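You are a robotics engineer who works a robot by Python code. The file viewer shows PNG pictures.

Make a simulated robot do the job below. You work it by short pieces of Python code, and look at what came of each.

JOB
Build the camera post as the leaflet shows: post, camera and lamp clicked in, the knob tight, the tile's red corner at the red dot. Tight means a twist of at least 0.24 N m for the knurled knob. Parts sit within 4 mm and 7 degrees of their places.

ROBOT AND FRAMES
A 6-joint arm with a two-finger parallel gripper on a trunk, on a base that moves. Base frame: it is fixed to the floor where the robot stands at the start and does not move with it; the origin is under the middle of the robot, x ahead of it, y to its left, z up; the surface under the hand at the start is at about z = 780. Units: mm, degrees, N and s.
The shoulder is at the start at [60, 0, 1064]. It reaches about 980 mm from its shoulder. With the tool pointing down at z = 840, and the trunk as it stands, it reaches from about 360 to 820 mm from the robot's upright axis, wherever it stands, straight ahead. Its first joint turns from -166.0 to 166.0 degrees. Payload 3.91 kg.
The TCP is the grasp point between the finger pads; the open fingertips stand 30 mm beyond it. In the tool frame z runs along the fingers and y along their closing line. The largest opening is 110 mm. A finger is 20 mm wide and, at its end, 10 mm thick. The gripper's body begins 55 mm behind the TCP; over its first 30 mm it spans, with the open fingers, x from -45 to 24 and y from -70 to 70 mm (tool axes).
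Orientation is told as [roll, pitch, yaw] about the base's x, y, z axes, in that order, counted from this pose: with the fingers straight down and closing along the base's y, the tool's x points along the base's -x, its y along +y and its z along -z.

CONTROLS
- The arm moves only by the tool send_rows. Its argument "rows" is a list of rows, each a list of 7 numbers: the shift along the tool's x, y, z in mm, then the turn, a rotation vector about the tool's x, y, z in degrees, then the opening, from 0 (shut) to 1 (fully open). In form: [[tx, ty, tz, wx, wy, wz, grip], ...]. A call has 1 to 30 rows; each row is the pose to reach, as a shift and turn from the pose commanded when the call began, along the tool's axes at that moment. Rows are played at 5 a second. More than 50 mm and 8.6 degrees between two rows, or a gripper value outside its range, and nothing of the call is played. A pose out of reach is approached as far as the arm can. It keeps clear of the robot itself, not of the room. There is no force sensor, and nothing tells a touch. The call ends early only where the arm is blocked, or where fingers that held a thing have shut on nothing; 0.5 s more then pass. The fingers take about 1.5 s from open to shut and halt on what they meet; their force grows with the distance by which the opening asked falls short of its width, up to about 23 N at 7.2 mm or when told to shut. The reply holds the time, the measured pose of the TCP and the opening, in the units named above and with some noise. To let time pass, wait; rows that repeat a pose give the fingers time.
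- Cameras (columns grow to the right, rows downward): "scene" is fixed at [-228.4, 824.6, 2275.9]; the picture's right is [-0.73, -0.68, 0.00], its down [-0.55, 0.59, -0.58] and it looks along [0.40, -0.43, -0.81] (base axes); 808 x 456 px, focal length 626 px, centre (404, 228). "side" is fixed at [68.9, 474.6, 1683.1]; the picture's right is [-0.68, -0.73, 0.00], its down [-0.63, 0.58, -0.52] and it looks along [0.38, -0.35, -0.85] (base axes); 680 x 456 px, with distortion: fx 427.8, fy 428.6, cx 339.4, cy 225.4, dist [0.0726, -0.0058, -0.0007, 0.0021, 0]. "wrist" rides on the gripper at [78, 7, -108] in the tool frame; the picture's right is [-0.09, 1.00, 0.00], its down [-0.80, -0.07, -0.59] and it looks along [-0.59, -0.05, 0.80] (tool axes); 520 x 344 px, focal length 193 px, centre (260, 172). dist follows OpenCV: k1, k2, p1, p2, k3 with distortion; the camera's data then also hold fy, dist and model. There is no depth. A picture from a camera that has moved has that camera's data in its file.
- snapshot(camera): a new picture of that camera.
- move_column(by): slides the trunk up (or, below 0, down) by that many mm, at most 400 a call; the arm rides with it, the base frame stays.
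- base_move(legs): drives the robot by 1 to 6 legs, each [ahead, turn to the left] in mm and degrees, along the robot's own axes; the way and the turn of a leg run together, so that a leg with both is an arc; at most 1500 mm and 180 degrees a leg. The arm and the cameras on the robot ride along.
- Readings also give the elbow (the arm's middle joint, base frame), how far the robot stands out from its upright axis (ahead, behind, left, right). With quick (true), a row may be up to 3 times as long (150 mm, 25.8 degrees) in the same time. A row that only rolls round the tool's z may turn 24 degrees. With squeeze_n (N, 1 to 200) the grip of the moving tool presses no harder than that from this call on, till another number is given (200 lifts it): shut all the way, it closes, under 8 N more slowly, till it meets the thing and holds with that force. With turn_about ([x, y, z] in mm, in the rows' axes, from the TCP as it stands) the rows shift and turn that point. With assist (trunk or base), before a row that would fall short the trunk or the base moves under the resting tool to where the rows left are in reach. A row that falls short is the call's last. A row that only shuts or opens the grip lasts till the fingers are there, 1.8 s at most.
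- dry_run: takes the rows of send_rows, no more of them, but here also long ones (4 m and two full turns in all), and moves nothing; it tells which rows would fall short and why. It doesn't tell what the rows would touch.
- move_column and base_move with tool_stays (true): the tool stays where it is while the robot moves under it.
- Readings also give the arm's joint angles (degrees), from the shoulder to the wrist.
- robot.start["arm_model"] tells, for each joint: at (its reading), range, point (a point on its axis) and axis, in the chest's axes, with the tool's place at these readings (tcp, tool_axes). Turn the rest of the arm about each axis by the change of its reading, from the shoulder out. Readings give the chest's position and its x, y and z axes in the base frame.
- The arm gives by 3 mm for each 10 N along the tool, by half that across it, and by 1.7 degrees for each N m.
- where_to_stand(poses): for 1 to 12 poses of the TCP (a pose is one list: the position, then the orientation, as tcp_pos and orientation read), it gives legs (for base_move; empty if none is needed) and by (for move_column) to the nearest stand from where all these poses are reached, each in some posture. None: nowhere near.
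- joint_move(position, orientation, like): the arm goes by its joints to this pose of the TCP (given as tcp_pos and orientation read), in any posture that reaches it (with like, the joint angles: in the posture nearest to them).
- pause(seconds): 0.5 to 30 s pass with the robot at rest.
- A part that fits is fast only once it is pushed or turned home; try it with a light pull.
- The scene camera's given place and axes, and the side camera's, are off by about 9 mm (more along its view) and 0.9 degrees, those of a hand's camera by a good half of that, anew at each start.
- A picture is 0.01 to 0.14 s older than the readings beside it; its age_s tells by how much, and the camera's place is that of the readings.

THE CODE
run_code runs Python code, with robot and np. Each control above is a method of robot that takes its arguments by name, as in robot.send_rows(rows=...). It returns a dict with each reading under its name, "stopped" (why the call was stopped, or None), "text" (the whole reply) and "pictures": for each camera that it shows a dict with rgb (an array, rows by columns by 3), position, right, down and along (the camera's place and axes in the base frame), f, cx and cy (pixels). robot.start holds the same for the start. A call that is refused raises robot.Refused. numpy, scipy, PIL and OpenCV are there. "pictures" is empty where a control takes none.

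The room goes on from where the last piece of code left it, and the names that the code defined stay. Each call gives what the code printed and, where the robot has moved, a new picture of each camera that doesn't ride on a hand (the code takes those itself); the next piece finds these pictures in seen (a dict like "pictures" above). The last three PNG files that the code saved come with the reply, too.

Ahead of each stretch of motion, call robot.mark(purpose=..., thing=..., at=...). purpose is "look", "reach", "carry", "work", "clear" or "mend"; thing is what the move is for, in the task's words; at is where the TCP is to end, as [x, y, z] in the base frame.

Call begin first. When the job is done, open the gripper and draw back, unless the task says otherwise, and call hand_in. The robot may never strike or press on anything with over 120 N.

Request:
begin()

```text
The code runs in /workdir/runs/start0.
clock: 0.0
tcp_pos: [461.2, -179.9, 1043.8]
orientation: [0.1, -0.1, -0.1]
opening: 110.1
joint angles: [24.1, 12.6, 0.0, 115.4, 0.0, 52.0, -24.1]
elbow: [174.4, -51.0, 1445.7]
trunk travel left (down, up): [-489.0, 121.0]
robot x, y, heading: [1.8, -2.5, 0.2]
stands out: [518.0, 260.0, 263.0, 263.0]
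chest position: [-0.1, -0.7, 1063.7]
chest axes: [[1.0, 0.0, -0.0001], [0.0, 1.0, 0.0], [0.0001, 0.0, 1.0]]
at 0 s; pictures: scene, side
```

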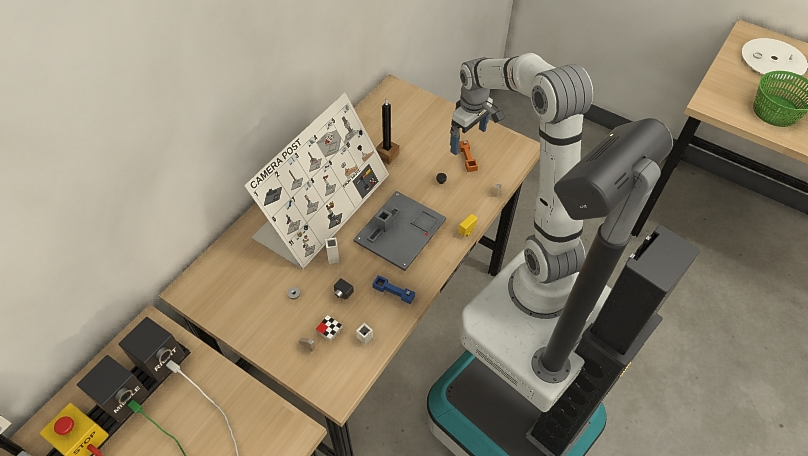

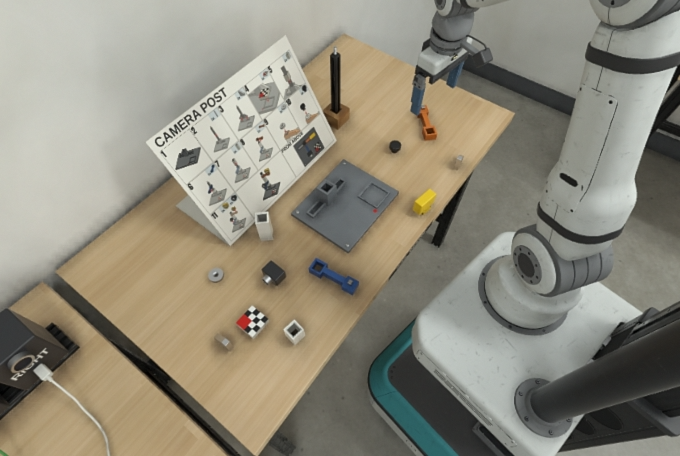

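```python
import cv2, json
from PIL import Image
print(robot.start.keys())
print({k:v for k,v in robot.start.items() if k not in('pictures',)})
def save(rgb,name,crop=None,s=1):
    im=rgb
    if crop: 
        x0,y0,x1,y1=crop; im=im[y0:y1,x0:x1]
    if s!=1: im=cv2.resize(im,None,fx=s,fy=s,interpolation=cv2.INTER_CUBIC)
    Image.fromarray(np.clip(im,0,255).astype(np.uint8)).save(name)
r=robot.snapshot(camera='wrist'); print(r['text']); w0=r['pictures']['wrist']
print({k:v for k,v in w0.items() if k!='rgb'})
save(w0['rgb'],'w.png',s=2)
r=robot.snapshot(camera='side'); s0=r['pictures']['side']
print({k:v for k,v in s0.items() if k!='rgb'})
save(s0['rgb'],'s.png',(130,20,350,260),5)
r=robot.snapshot(camera='scene'); c0=r['pictures']['scene']
print({k:v for k,v in c0.items() if k!='rgb'})
save(c0['rgb'],'c.png',(235,80,400,280),6)
```

```text
dict_keys(['stopped', 'text', 'clock', 'tcp_pos', 'orientation', 'opening', 'joint angles', 'elbow', 'trunk travel left (down, up)', 'robot x, y, heading', 'stands out', 'chest position', 'chest axes', 'pictures', 'arm_model'])
{'stopped': None, 'text': 'clock: 0.0\ntcp_pos: [461.2, -179.9, 1043.8]\norientation: [0.1, -0.1, -0.1]\nopening: 110.1\njoint angles: [24.1, 12.6, 0.0, 115.4, 0.0, 52.0, -24.1]\nelbow: [174.4, -51.0, 1445.7]\ntrunk travel left (down, up): [-489.0, 121.0]\nrobot x, y, heading: [1.8, -2.5, 0.2]\nstands out: [518.0, 260.0, 263.0, 263.0]\nchest position: [-0.1, -0.7, 1063.7]\nchest axes: [[1.0, 0.0, -0.0001], [0.0, 1.0, 0.0], [0.0001, 0.0, 1.0]]', 'clock': 0.0, 'tcp_pos': [461.2, -179.9, 1043.8], 'orientation': [0.1, -0.1, -0.1], 'opening': 110.1, 'joint angles': [24.1, 12.6, 0.0, 115.4, 0.0, 52.0, -24.1], 'elbow': [174.4, -51.0, 1445.7], 'trunk travel left (down, up)': [-489.0, 121.0], 'robot x, y, heading': [1.8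, -2.5, 0.2], 'stands out': [518.0, 260.0, 263.0, 263.0], 'chest position': [-0.1, -0.7, 1063.7], 'chest axes': [[1.0, 0.0, -0.0001], [0.0, 1.0, 0.0], [0.0001, 0.0, 1.0]], 'arm_model': {'at': [24.11, 12.63, 0.0, 115.38, 0.0, 51.98, -24.12], 'range': [[-164.0, 164.0], [-84.0, 118.0], [0.0, 0.0], [2.0, 147.0], [-164.0, 164.0], [-115.0, 115.0], [-172.0, 172.0]], 'point': [[59.9, 0.0, -159.8], [59.9, 0.0, 0.2], [83.8, -10.7, 117.3], [173.4, -50.8, 382.2], [279.8, -98.4, 339.1], [460.7, -179.4, 184.1], [460.7, -179.4, 114.1]], 'axis': [[0.0001, 0.0, -1.0], [0.4085, 0.9127, 0.0], [0.0, 0.0, 0.0], [0.4085, 0.9127, 0.0], [0.7191, -0.3219, -0.6158], [0.4085, 0.9128, 0.0], [0.0001, -0.0001, -1.0]], 'slides': [False, False, False, False, False, False, False], 'tcp': [460.7, -179.4, -20.9], 'tool_axes': [[-1.0, -0.0001, -0.0001], [-0.0001, 1.0, -0.0001], [0.0001, -0.0001, -1.0]]}}
taken
{'position': array([ 383. , -173.1, 1152.3]), 'right': array([ 0.0875,  0.9961, -0.0013]), 'down': array([ 0.801 , -0.0696,  0.5945]), 'along': array([ 0.5921, -0.0531, -0.804 ]), 'f': 193.0, 'cx': 260.0, 'cy': 172.0, 'age_s': 0.038}
{'position': array([  68.9,  474.6, 1683.1]), 'right': array([-0.6799, -0.7333,  0.    ]), 'down': array([-0.6256,  0.5801, -0.5217]), 'along': array([ 0.3826, -0.3548, -0.8531]), 'f': 427.8, 'cx': 339.4, 'cy': 225.4, 'fy': 428.6, 'dist': array([ 0.0726, -0.0058, -0.0007,  0.0021,  0.    ]), 'model': 'radial', 'age_s': 0.047}
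{'position': array([-228.4,  824.6, 2275.9]), 'right': array([-0.7309, -0.6824,  0.    ]), 'down': array([-0.5535,  0.5928, -0.585 ]), 'along': array([ 0.3992, -0.4276, -0.8111]), 'f': 626.4, 'cx': 404.0, 'cy': 228.0, 'age_s': 0.031}
at 0 s; pictures: w.png, s.png, c.png
```

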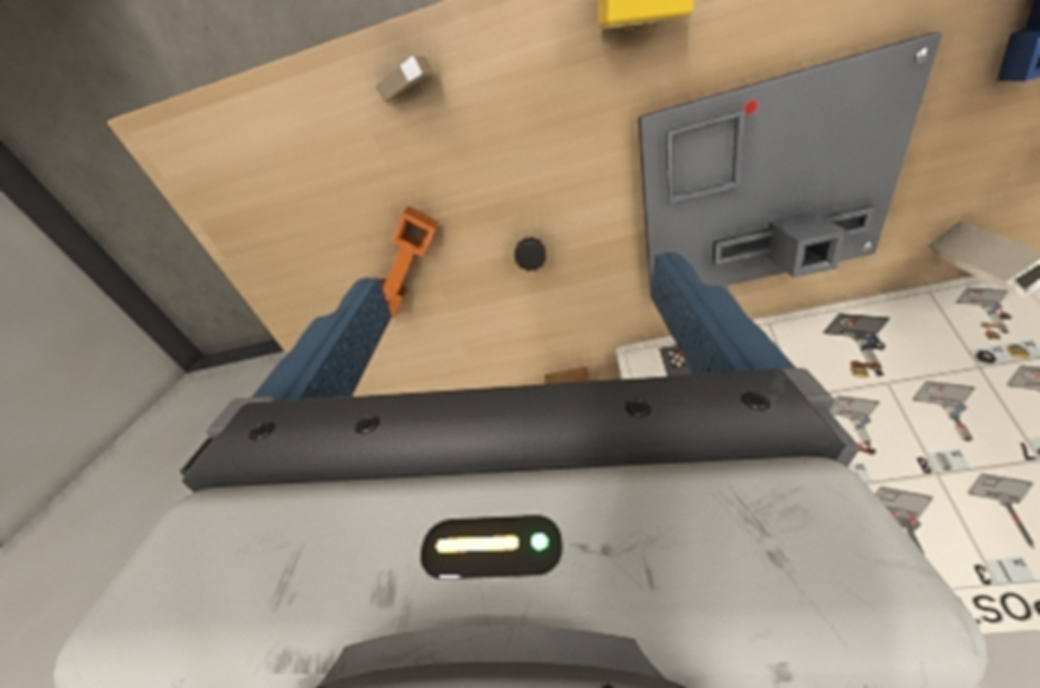

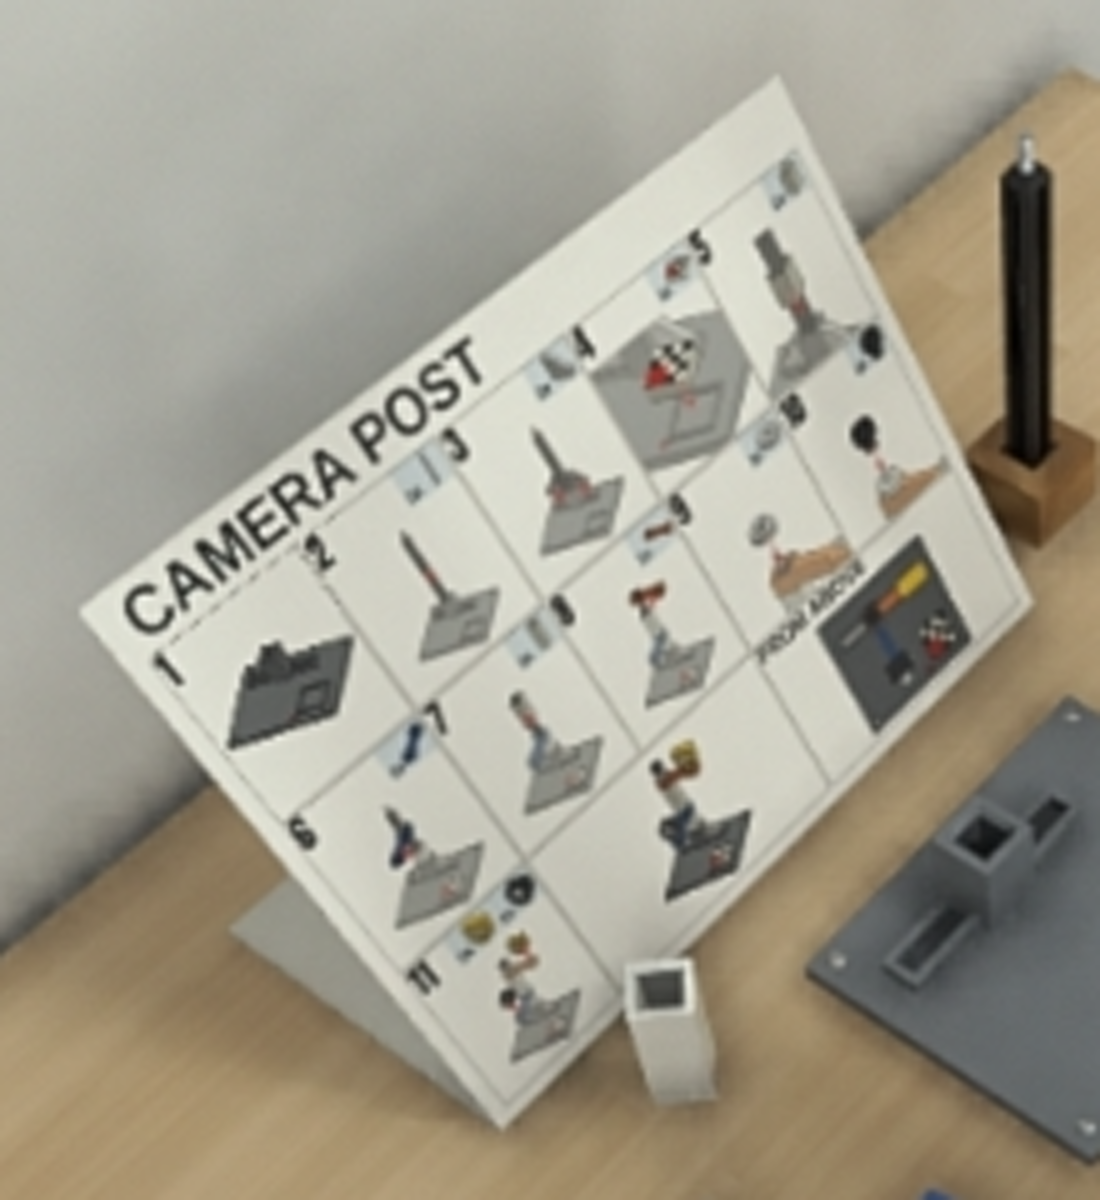

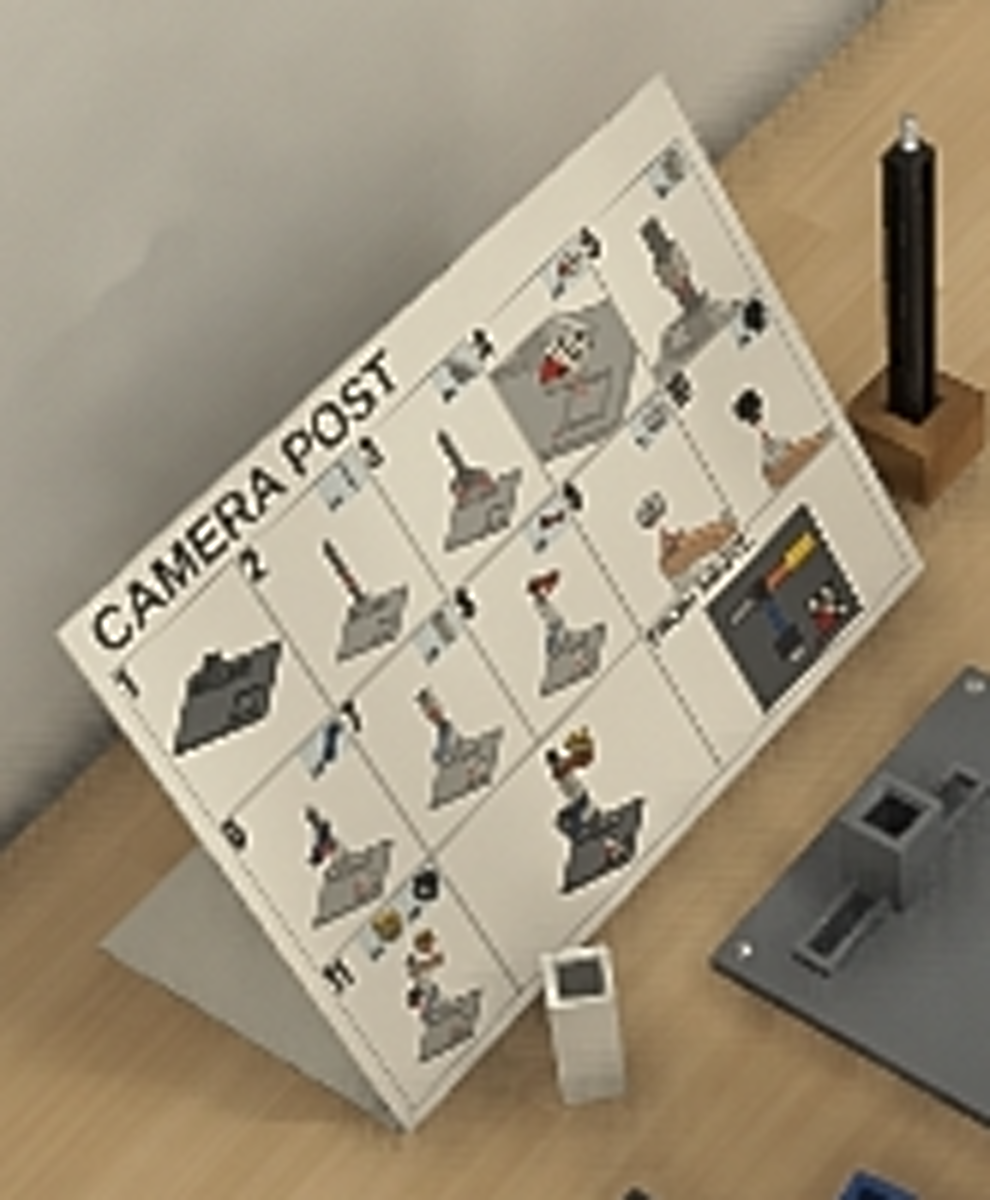

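```python
def avg(cam,n=12):
    ims=[];p=None
    for i in range(n):
        p=robot.snapshot(camera=cam)['pictures'][cam]; ims.append(p['rgb'].astype(np.float32))
    q=dict(p); q['rgb']=np.mean(ims,0); q['sd']=np.std(ims,0).mean(); return q
S0=avg('side',16); C0=avg('scene',16); W0=avg('wrist',8)
print(S0['sd'],C0['sd'],W0['sd'])
def rect(im,pts,w,h):
    H=cv2.getPerspectiveTransform(np.float32(pts),np.float32([[0,0],[w,0],[w,h],[0,h]]))
    return cv2.warpPerspective(im,H,(w,h),flags=cv2.INTER_LANCZOS4)
pts=np.array([[78,605],[778,74],[1033,601],[503,1130]])/5+[130,20]-0.4
save(rect(S0['rgb'],pts,1500,1050),'leaf.png')
save(S0['rgb'],'a.png',(190,190,380,365),6)
save(S0['rgb'],'b.png',(280,90,480,260),6)
print(robot.snapshot(camera='side').keys())
```

```text
0.7325002 0.7285466 3.9936843
dict_keys(['stopped', 'text', 'taken', 'pictures'])
at 0 s; pictures: leaf.png, a.png, b.png
```

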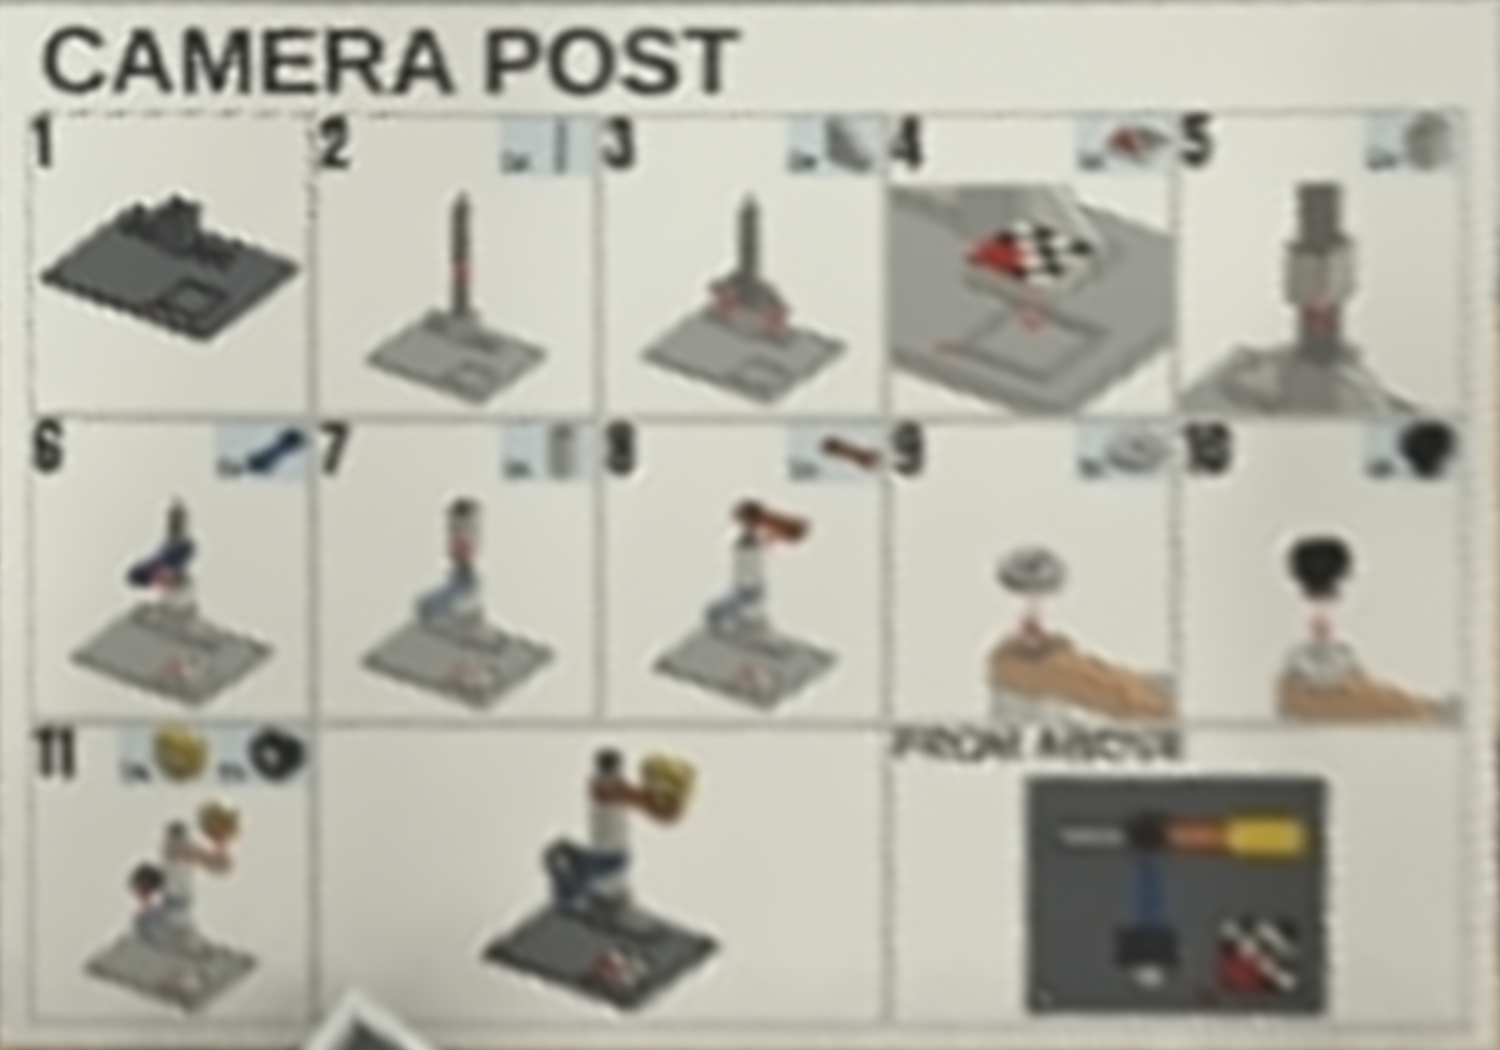

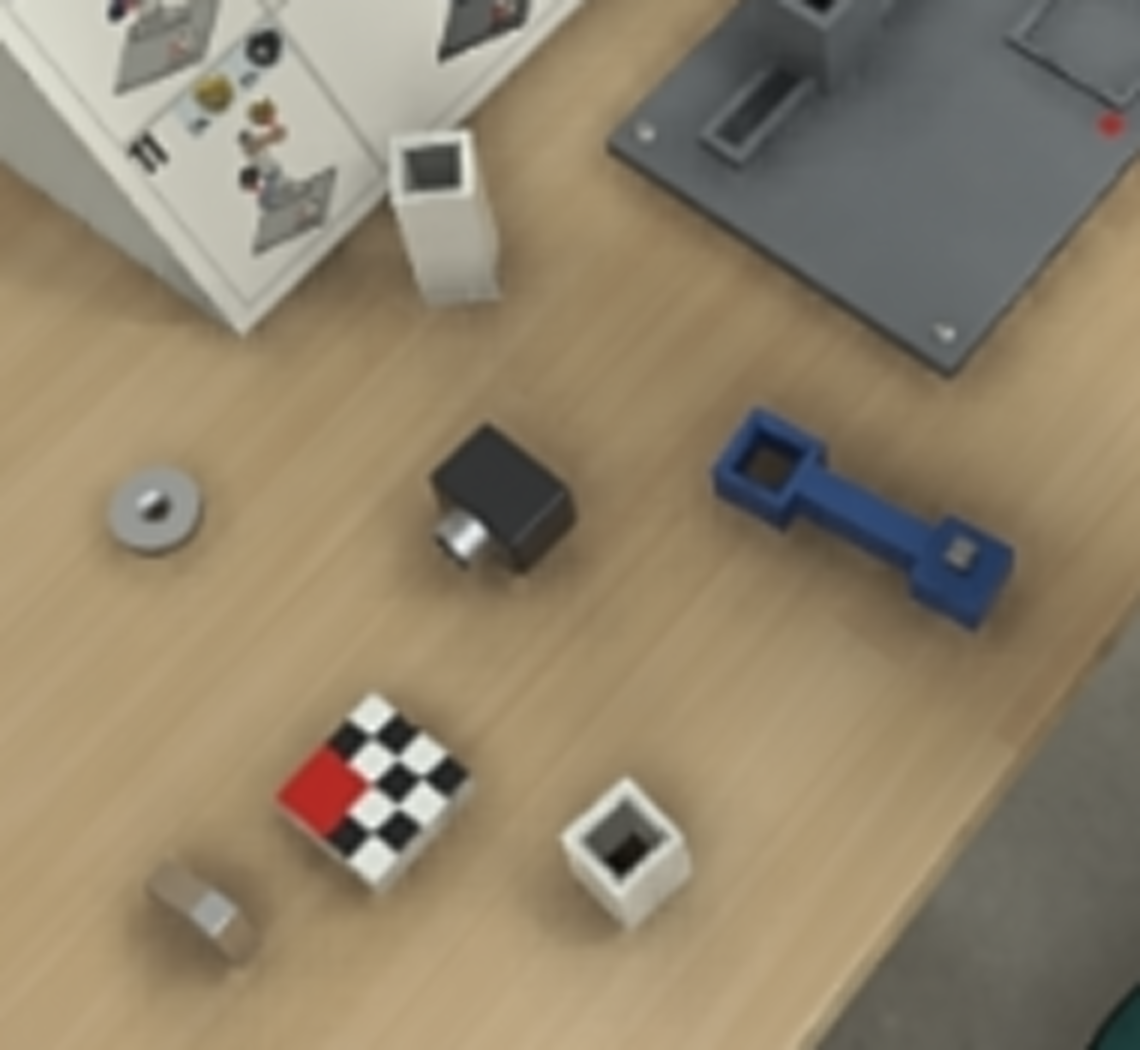

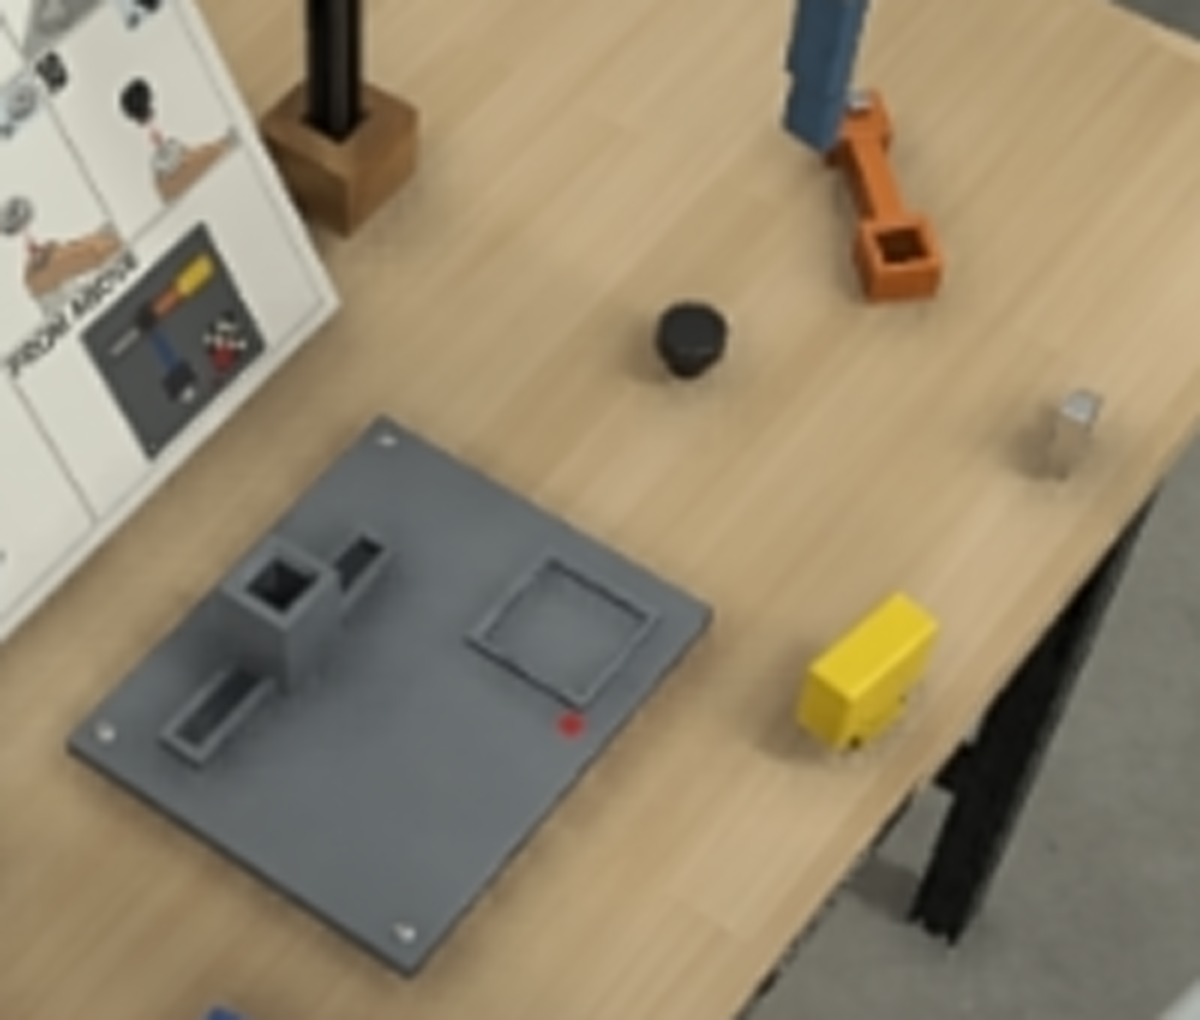

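```python
from scipy.spatial.transform import Rotation as Rot
from scipy.optimize import least_squares
np.set_printoptions(precision=2,suppress=True,linewidth=160)
def camR(c):
    R=np.array([c['right'],c['down'],c['along']],float).T
    u,_,vt=np.linalg.svd(R); return u@vt
def proj(c,P):
    P=np.asarray(P,float); sh=P.shape[:-1]
    q=(P.reshape(-1,3)-c['position'])@camR(c)
    x=q[:,0]/q[:,2]; y=q[:,1]/q[:,2]
    if 'dist' in c:
        k1,k2,p1,p2,k3=c['dist']; r2=x*x+y*y; k=1+k1*r2+k2*r2**2+k3*r2**3
        x,y=x*k+2*p1*x*y+p2*(r2+2*x*x), y*k+p1*(r2+2*y*y)+2*p2*x*y
    return np.stack([c['f']*x+c['cx']-0.5,c.get('fy',c['f'])*y+c['cy']-0.5],-1).reshape(sh+(2,))
def ray(c,uv):
    x=(uv[0]+0.5-c['cx'])/c['f']; y=(uv[1]+0.5-c['cy'])/c.get('fy',c['f'])
    if 'dist' in c:
        x,y=cv2.undistortPoints(np.array([[[x,y]]],float),np.eye(3),np.array(c['dist'],float))[0,0]
    d=camR(c)@np.array([x,y,1.]); return d/np.linalg.norm(d)
def onz(c,uv,z):
    d=ray(c,uv); o=np.array(c['position']); return o+d*(z-o[2])/d[2]
def tri(obs):
    A=np.zeros((3,3));b=np.zeros(3)
    for c,uv in obs:
        d=ray(c,uv); M=np.eye(3)-np.outer(d,d); A+=M; b+=M@c['position']
    P=np.linalg.solve(A,b)
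    return P,[np.round(proj(c,P)-uv,1) for c,uv in obs]
def ortho(c,z,xr,yr,s,name=None,grid=50):
    # picture up = +x, left = +y
    xs=np.arange(xr[1],xr[0],-1/s); ys=np.arange(yr[1],yr[0],-1/s)
    Y,X=np.meshgrid(ys,xs); uv=proj(c,np.stack([X,Y,np.full_like(X,z)],-1)).astype(np.float32)
    im=np.clip(cv2.remap(c['rgb'].astype(np.float32),uv[...,0],uv[...,1],cv2.INTER_CUBIC),0,255).astype(np.uint8).copy()
    if grid:
        ov=im.copy()
        for x in range(int(np.ceil(xr[0]/grid))*grid,int(xr[1])+1,grid):
            v=int(round((xr[1]-x)*s)); cv2.line(ov,(0,v),(im.shape[1],v),(0,255,255),1)
        for y in range(int(np.ceil(yr[0]/grid))*grid,int(yr[1])+1,grid):
            u=int(round((yr[1]-y)*s)); cv2.line(ov,(u,0),(u,im.shape[0]),(0,255,255),1)
        im=cv2.addWeighted(im,0.7,ov,0.3,0)
        for x in range(int(np.ceil(xr[0]/grid))*grid,int(xr[1])+1,grid):
            cv2.putText(im,str(x),(2,int((xr[1]-x)*s)-2),0,0.4,(255,0,255),1)
        for y in range(int(np.ceil(yr[0]/grid))*grid,int(yr[1])+1,grid):
            cv2.putText(im,str(y),(int((yr[1]-y)*s)+2,12),0,0.4,(255,0,255),1)
    if name: Image.fromarray(im).save(name)
    return im
ortho(S0,780,(250,850),(-500,550),1.4,'o1.png'); ortho(C0,780,(250,850),(-500,550),1.4,'o2.png'); ortho(W0,780,(250,850),(-500,550),1.4,'o3.png');
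```

```text
at 0 s; pictures: o1.png, o2.png, o3.png
```

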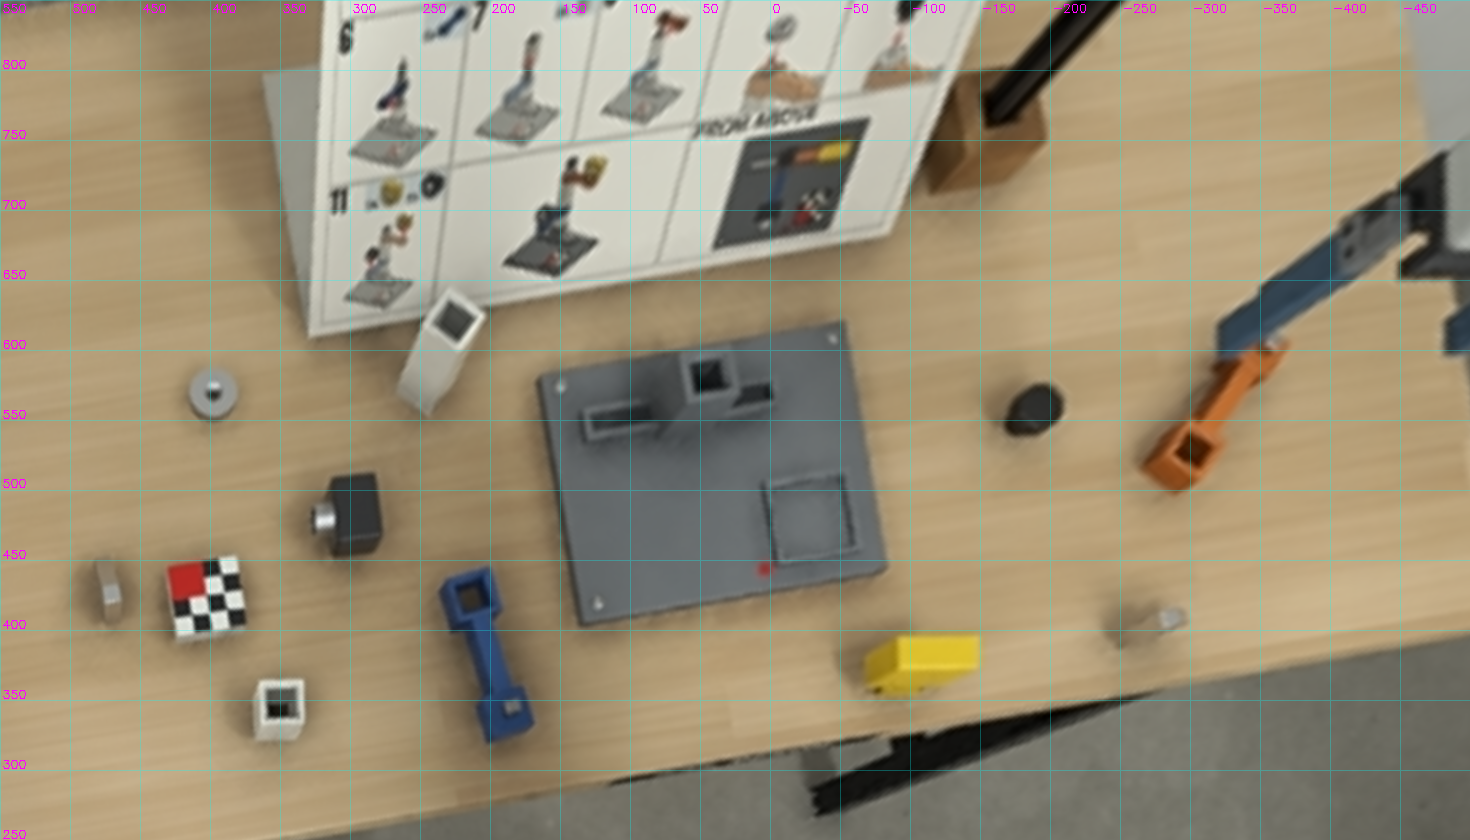

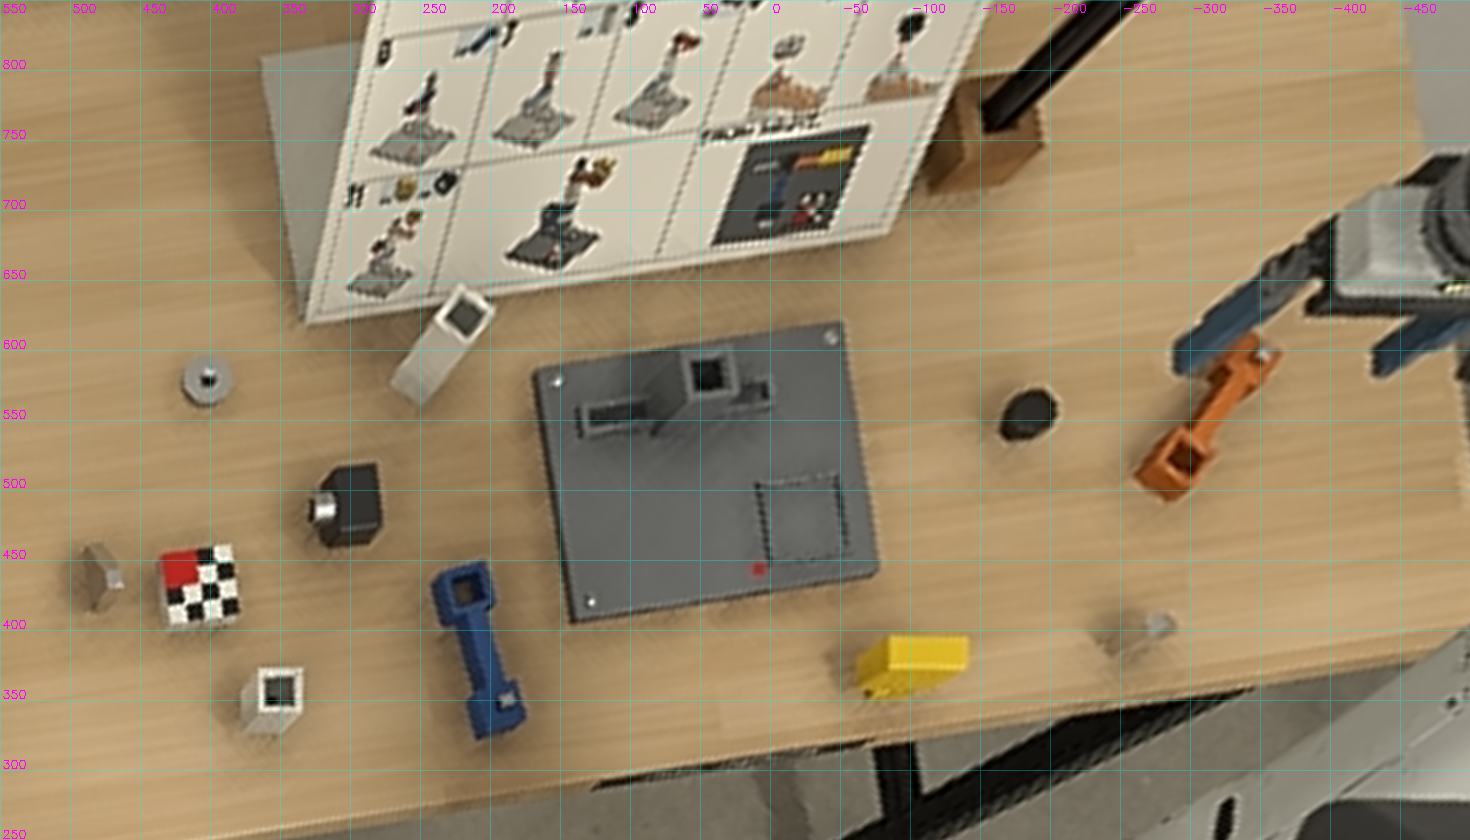

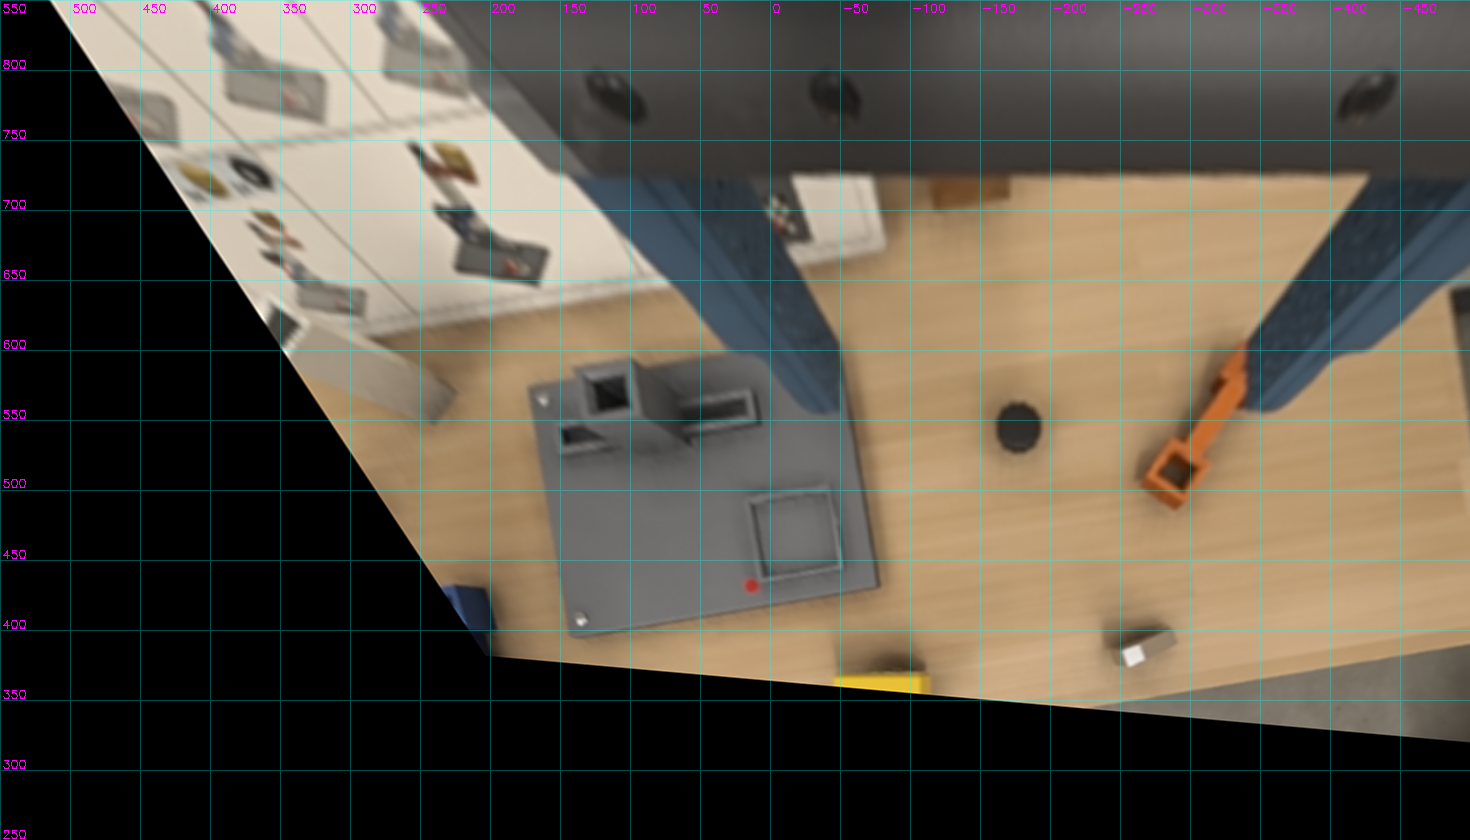

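```python
def zoom(c,box,s,name=None,lines=None,pts=None,gamma=1,tick=10):
    rgb=c['rgb'] if isinstance(c,dict) else c
    x0,y0,x1,y1=[int(round(b)) for b in box]
    M=np.float32([[s,0,(-x0+0.5)*s-0.5],[0,s,(-y0+0.5)*s-0.5]])
    im=cv2.warpAffine(rgb.astype(np.float32),M,(int((x1-x0)*s),int((y1-y0)*s)),flags=cv2.INTER_CUBIC)
    im=(255*(np.clip(im,0,255)/255)**gamma).astype(np.uint8).copy()
    f=lambda p:(int(round(((p[0]-x0+0.5)*s-0.5)*16)),int(round(((p[1]-y0+0.5)*s-0.5)*16)))
    if tick:
        for x in range((x0//tick+1)*tick,x1,tick):
            u=f((x,0))[0]//16; cv2.line(im,(u,0),(u,6),(255,0,255),1); cv2.putText(im,str(x),(u-10,17),0,0.35,(255,0,255),1)
            for y in range((y0//tick+1)*tick,y1,tick):
                v=f((0,y))[1]//16; im[v:v+2,u:u+2]=(255,0,255)
        for y in range((y0//tick+1)*tick,y1,tick):
            v=f((0,y))[1]//16; cv2.line(im,(0,v),(6,v),(255,0,255),1); cv2.putText(im,str(y),(8,v+4),0,0.35,(255,0,255),1)
    if lines is not None:
        for L in lines:
            a,b=proj(c,np.array(L[:2])); 
            if np.abs(a).max()<3000 and np.abs(b).max()<3000: cv2.line(im,f(a),f(b),(0,255,0),1,cv2.LINE_AA,4)
    if pts is not None:
        for p in pts: cv2.circle(im,f(p),32,(255,0,0),1,cv2.LINE_AA,4)
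    if name: Image.fromarray(im).save(name)
    return im
def hcat(ims,name):
    h=max(i.shape[0] for i in ims); im=np.hstack([np.pad(i,((0,h-i.shape[0]),(0,4),(0,0))) for i in ims]); 
    if name: Image.fromarray(im).save(name)
    return im
def vcat(ims,name):
    w=max(i.shape[1] for i in ims); im=np.vstack([np.pad(i,((0,4),(0,w-i.shape[1]),(0,0))) for i in ims]); 
    if name: Image.fromarray(im).save(name)
    return im
R0=np.diag([-1.,1,-1])
def Rof(o): return Rot.from_euler('xyz',o,degrees=True).as_matrix()@R0
def boxl(lo,hi,R=np.eye(3),t=np.zeros(3)):
    V=[np.array([x,y,z]) for x in(lo[0],hi[0]) for y in(lo[1],hi[1]) for z in(lo[2],hi[2])]
    return [(R@V[i]+t,R@V[j]+t) for i in range(8) for j in range(i+1,8) if bin(i^j).count('1')==1]
def fingerl(p,R,op):
    return boxl([-10,op/2,-10],[10,op/2+10,30],R,p)+boxl([-10,-op/2-10,-10],[10,-op/2,30],R,p)
p0=np.array(robot.start['tcp_pos']);Rs=Rof(robot.start['orientation'])
fl=fingerl(p0,Rs,110)
zoom(W0,(100,100,440,240),4.5,'a.png',lines=fl,gamma=0.7,tick=20)
hcat([zoom(S0,(395,20,505,150),7,lines=fl,gamma=.7),zoom(C0,(435,80,515,180),9,lines=fl,gamma=.7)],'b.png')
hcat([zoom(S0,(310,35,365,135),9,gamma=.6),zoom(C0,(365,90,410,170),11,gamma=.6)],'c.png');
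```

```text
at 0 s; pictures: a.png, b.png, c.png
```

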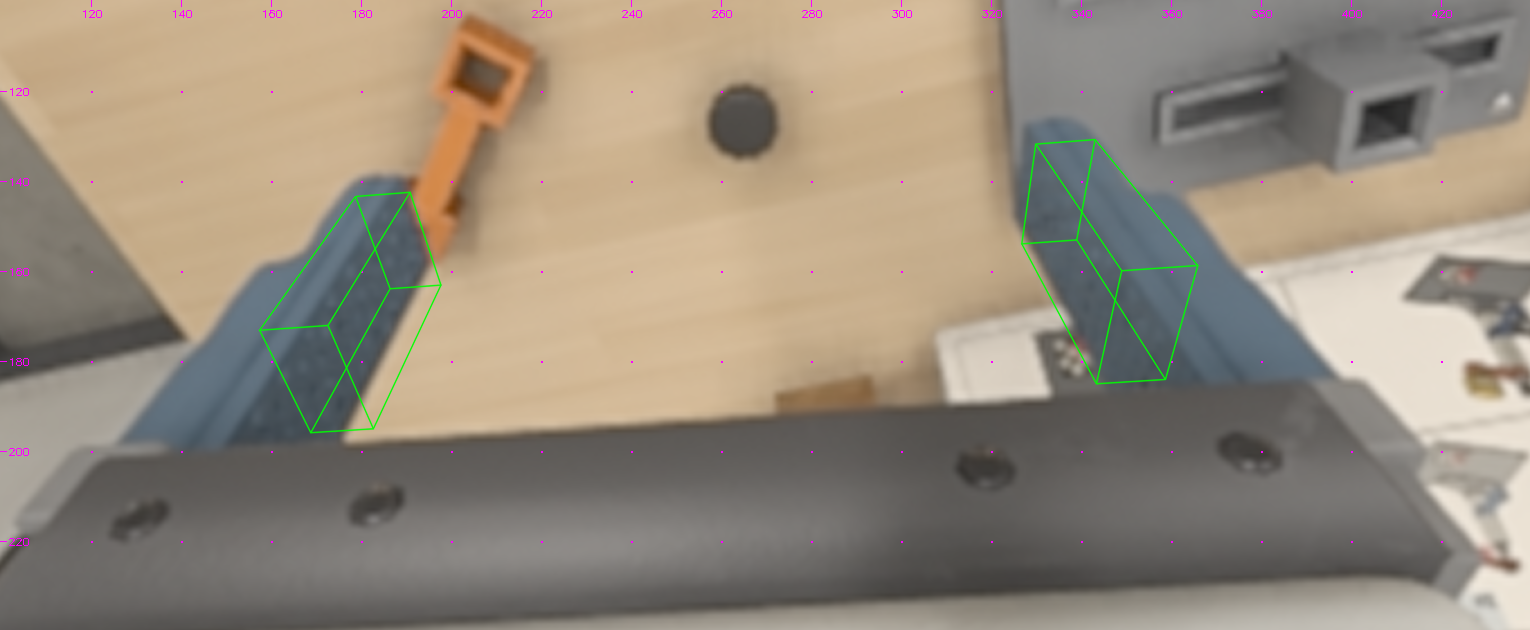

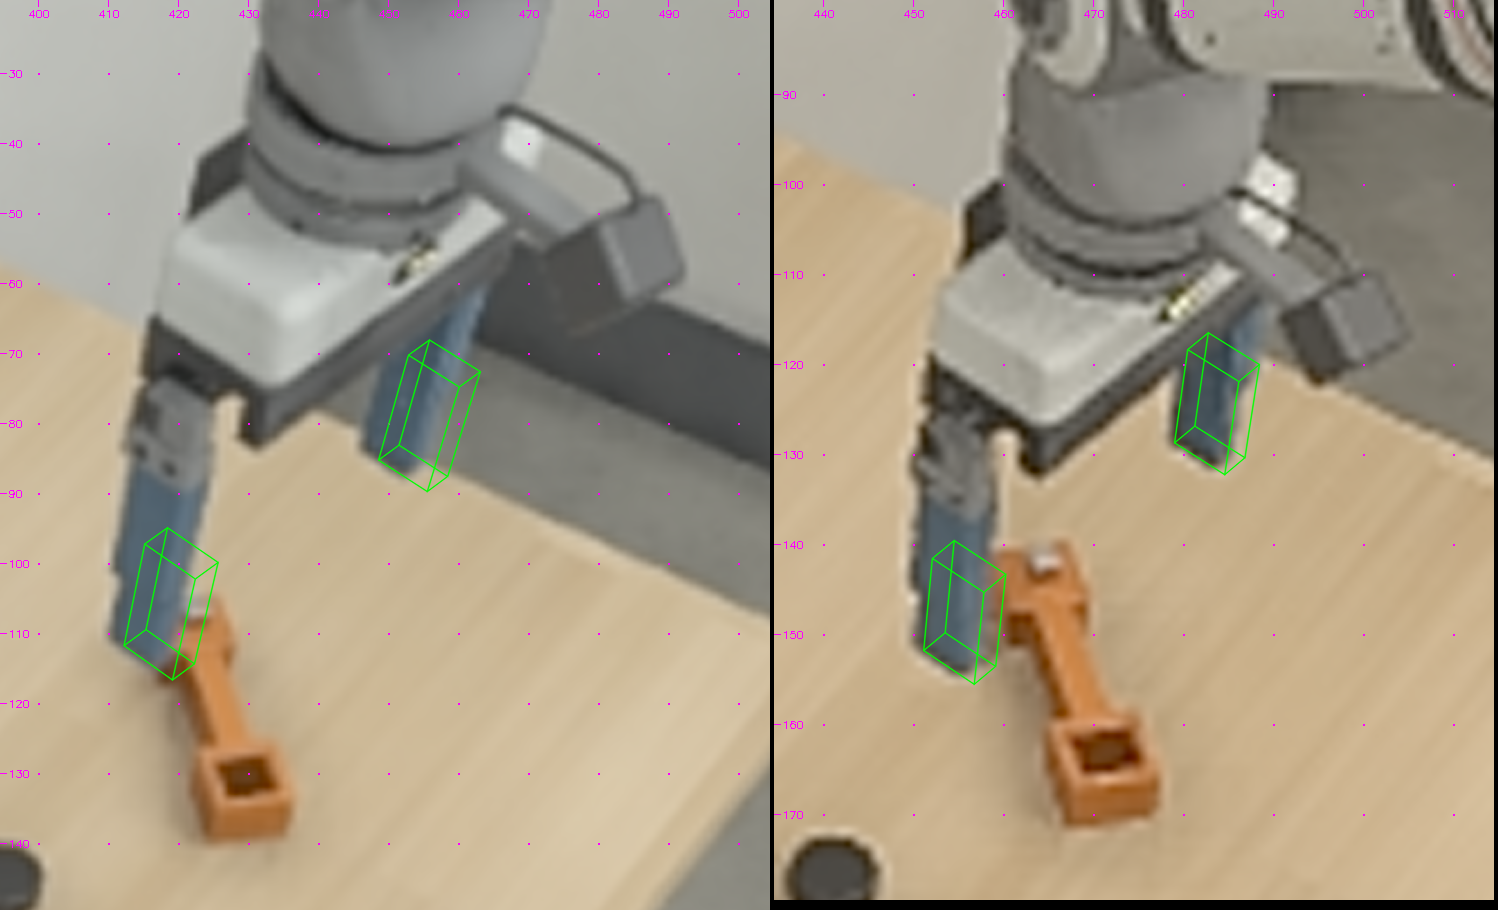

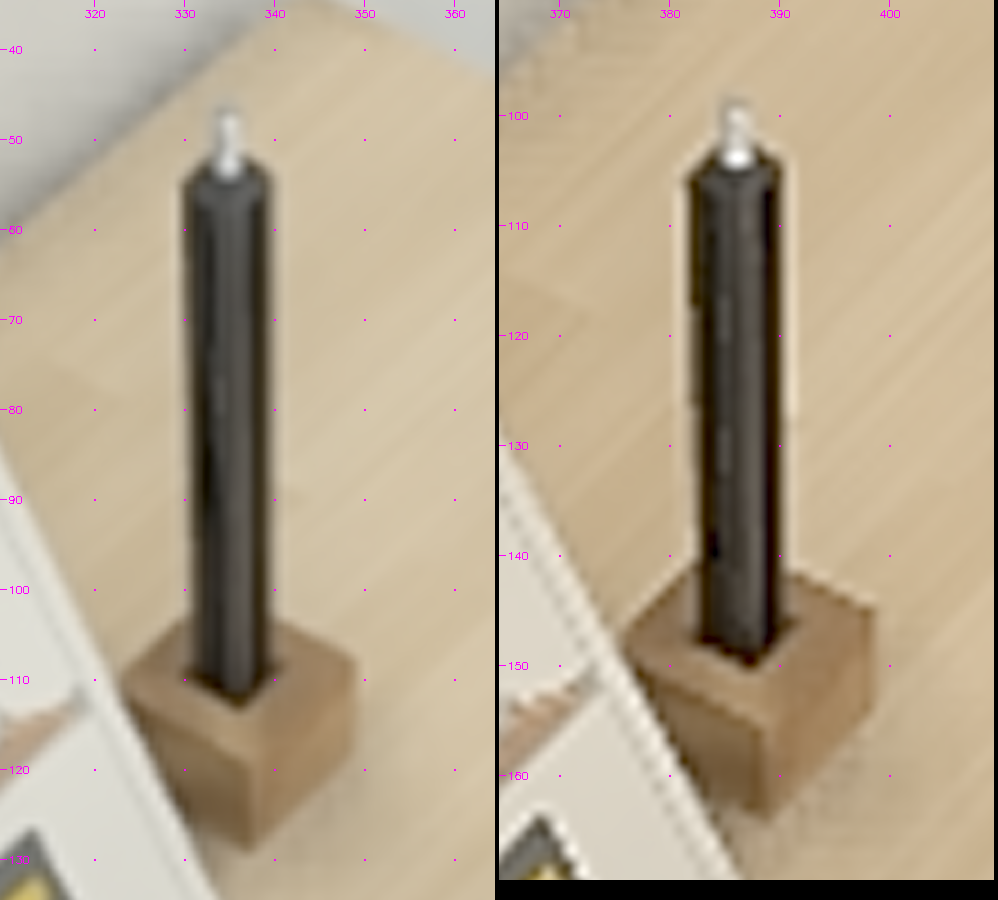

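```python
import os; print(os.cpu_count())
zoom(W0,(310,5,480,150),8,'a.png',gamma=0.8)
zoom(S0,(285,150,405,260),10,'b.png',gamma=0.8)
zoom(C0,(348,185,452,275),12,'c.png',gamma=0.8);
try:
    import numba; print('numba')
except Exception as e: print(e)
import shutil; print(shutil.which('gcc'))
```

```text
2
No module named 'numba'
None
at 0 s; pictures: a.png, b.png, c.png
```

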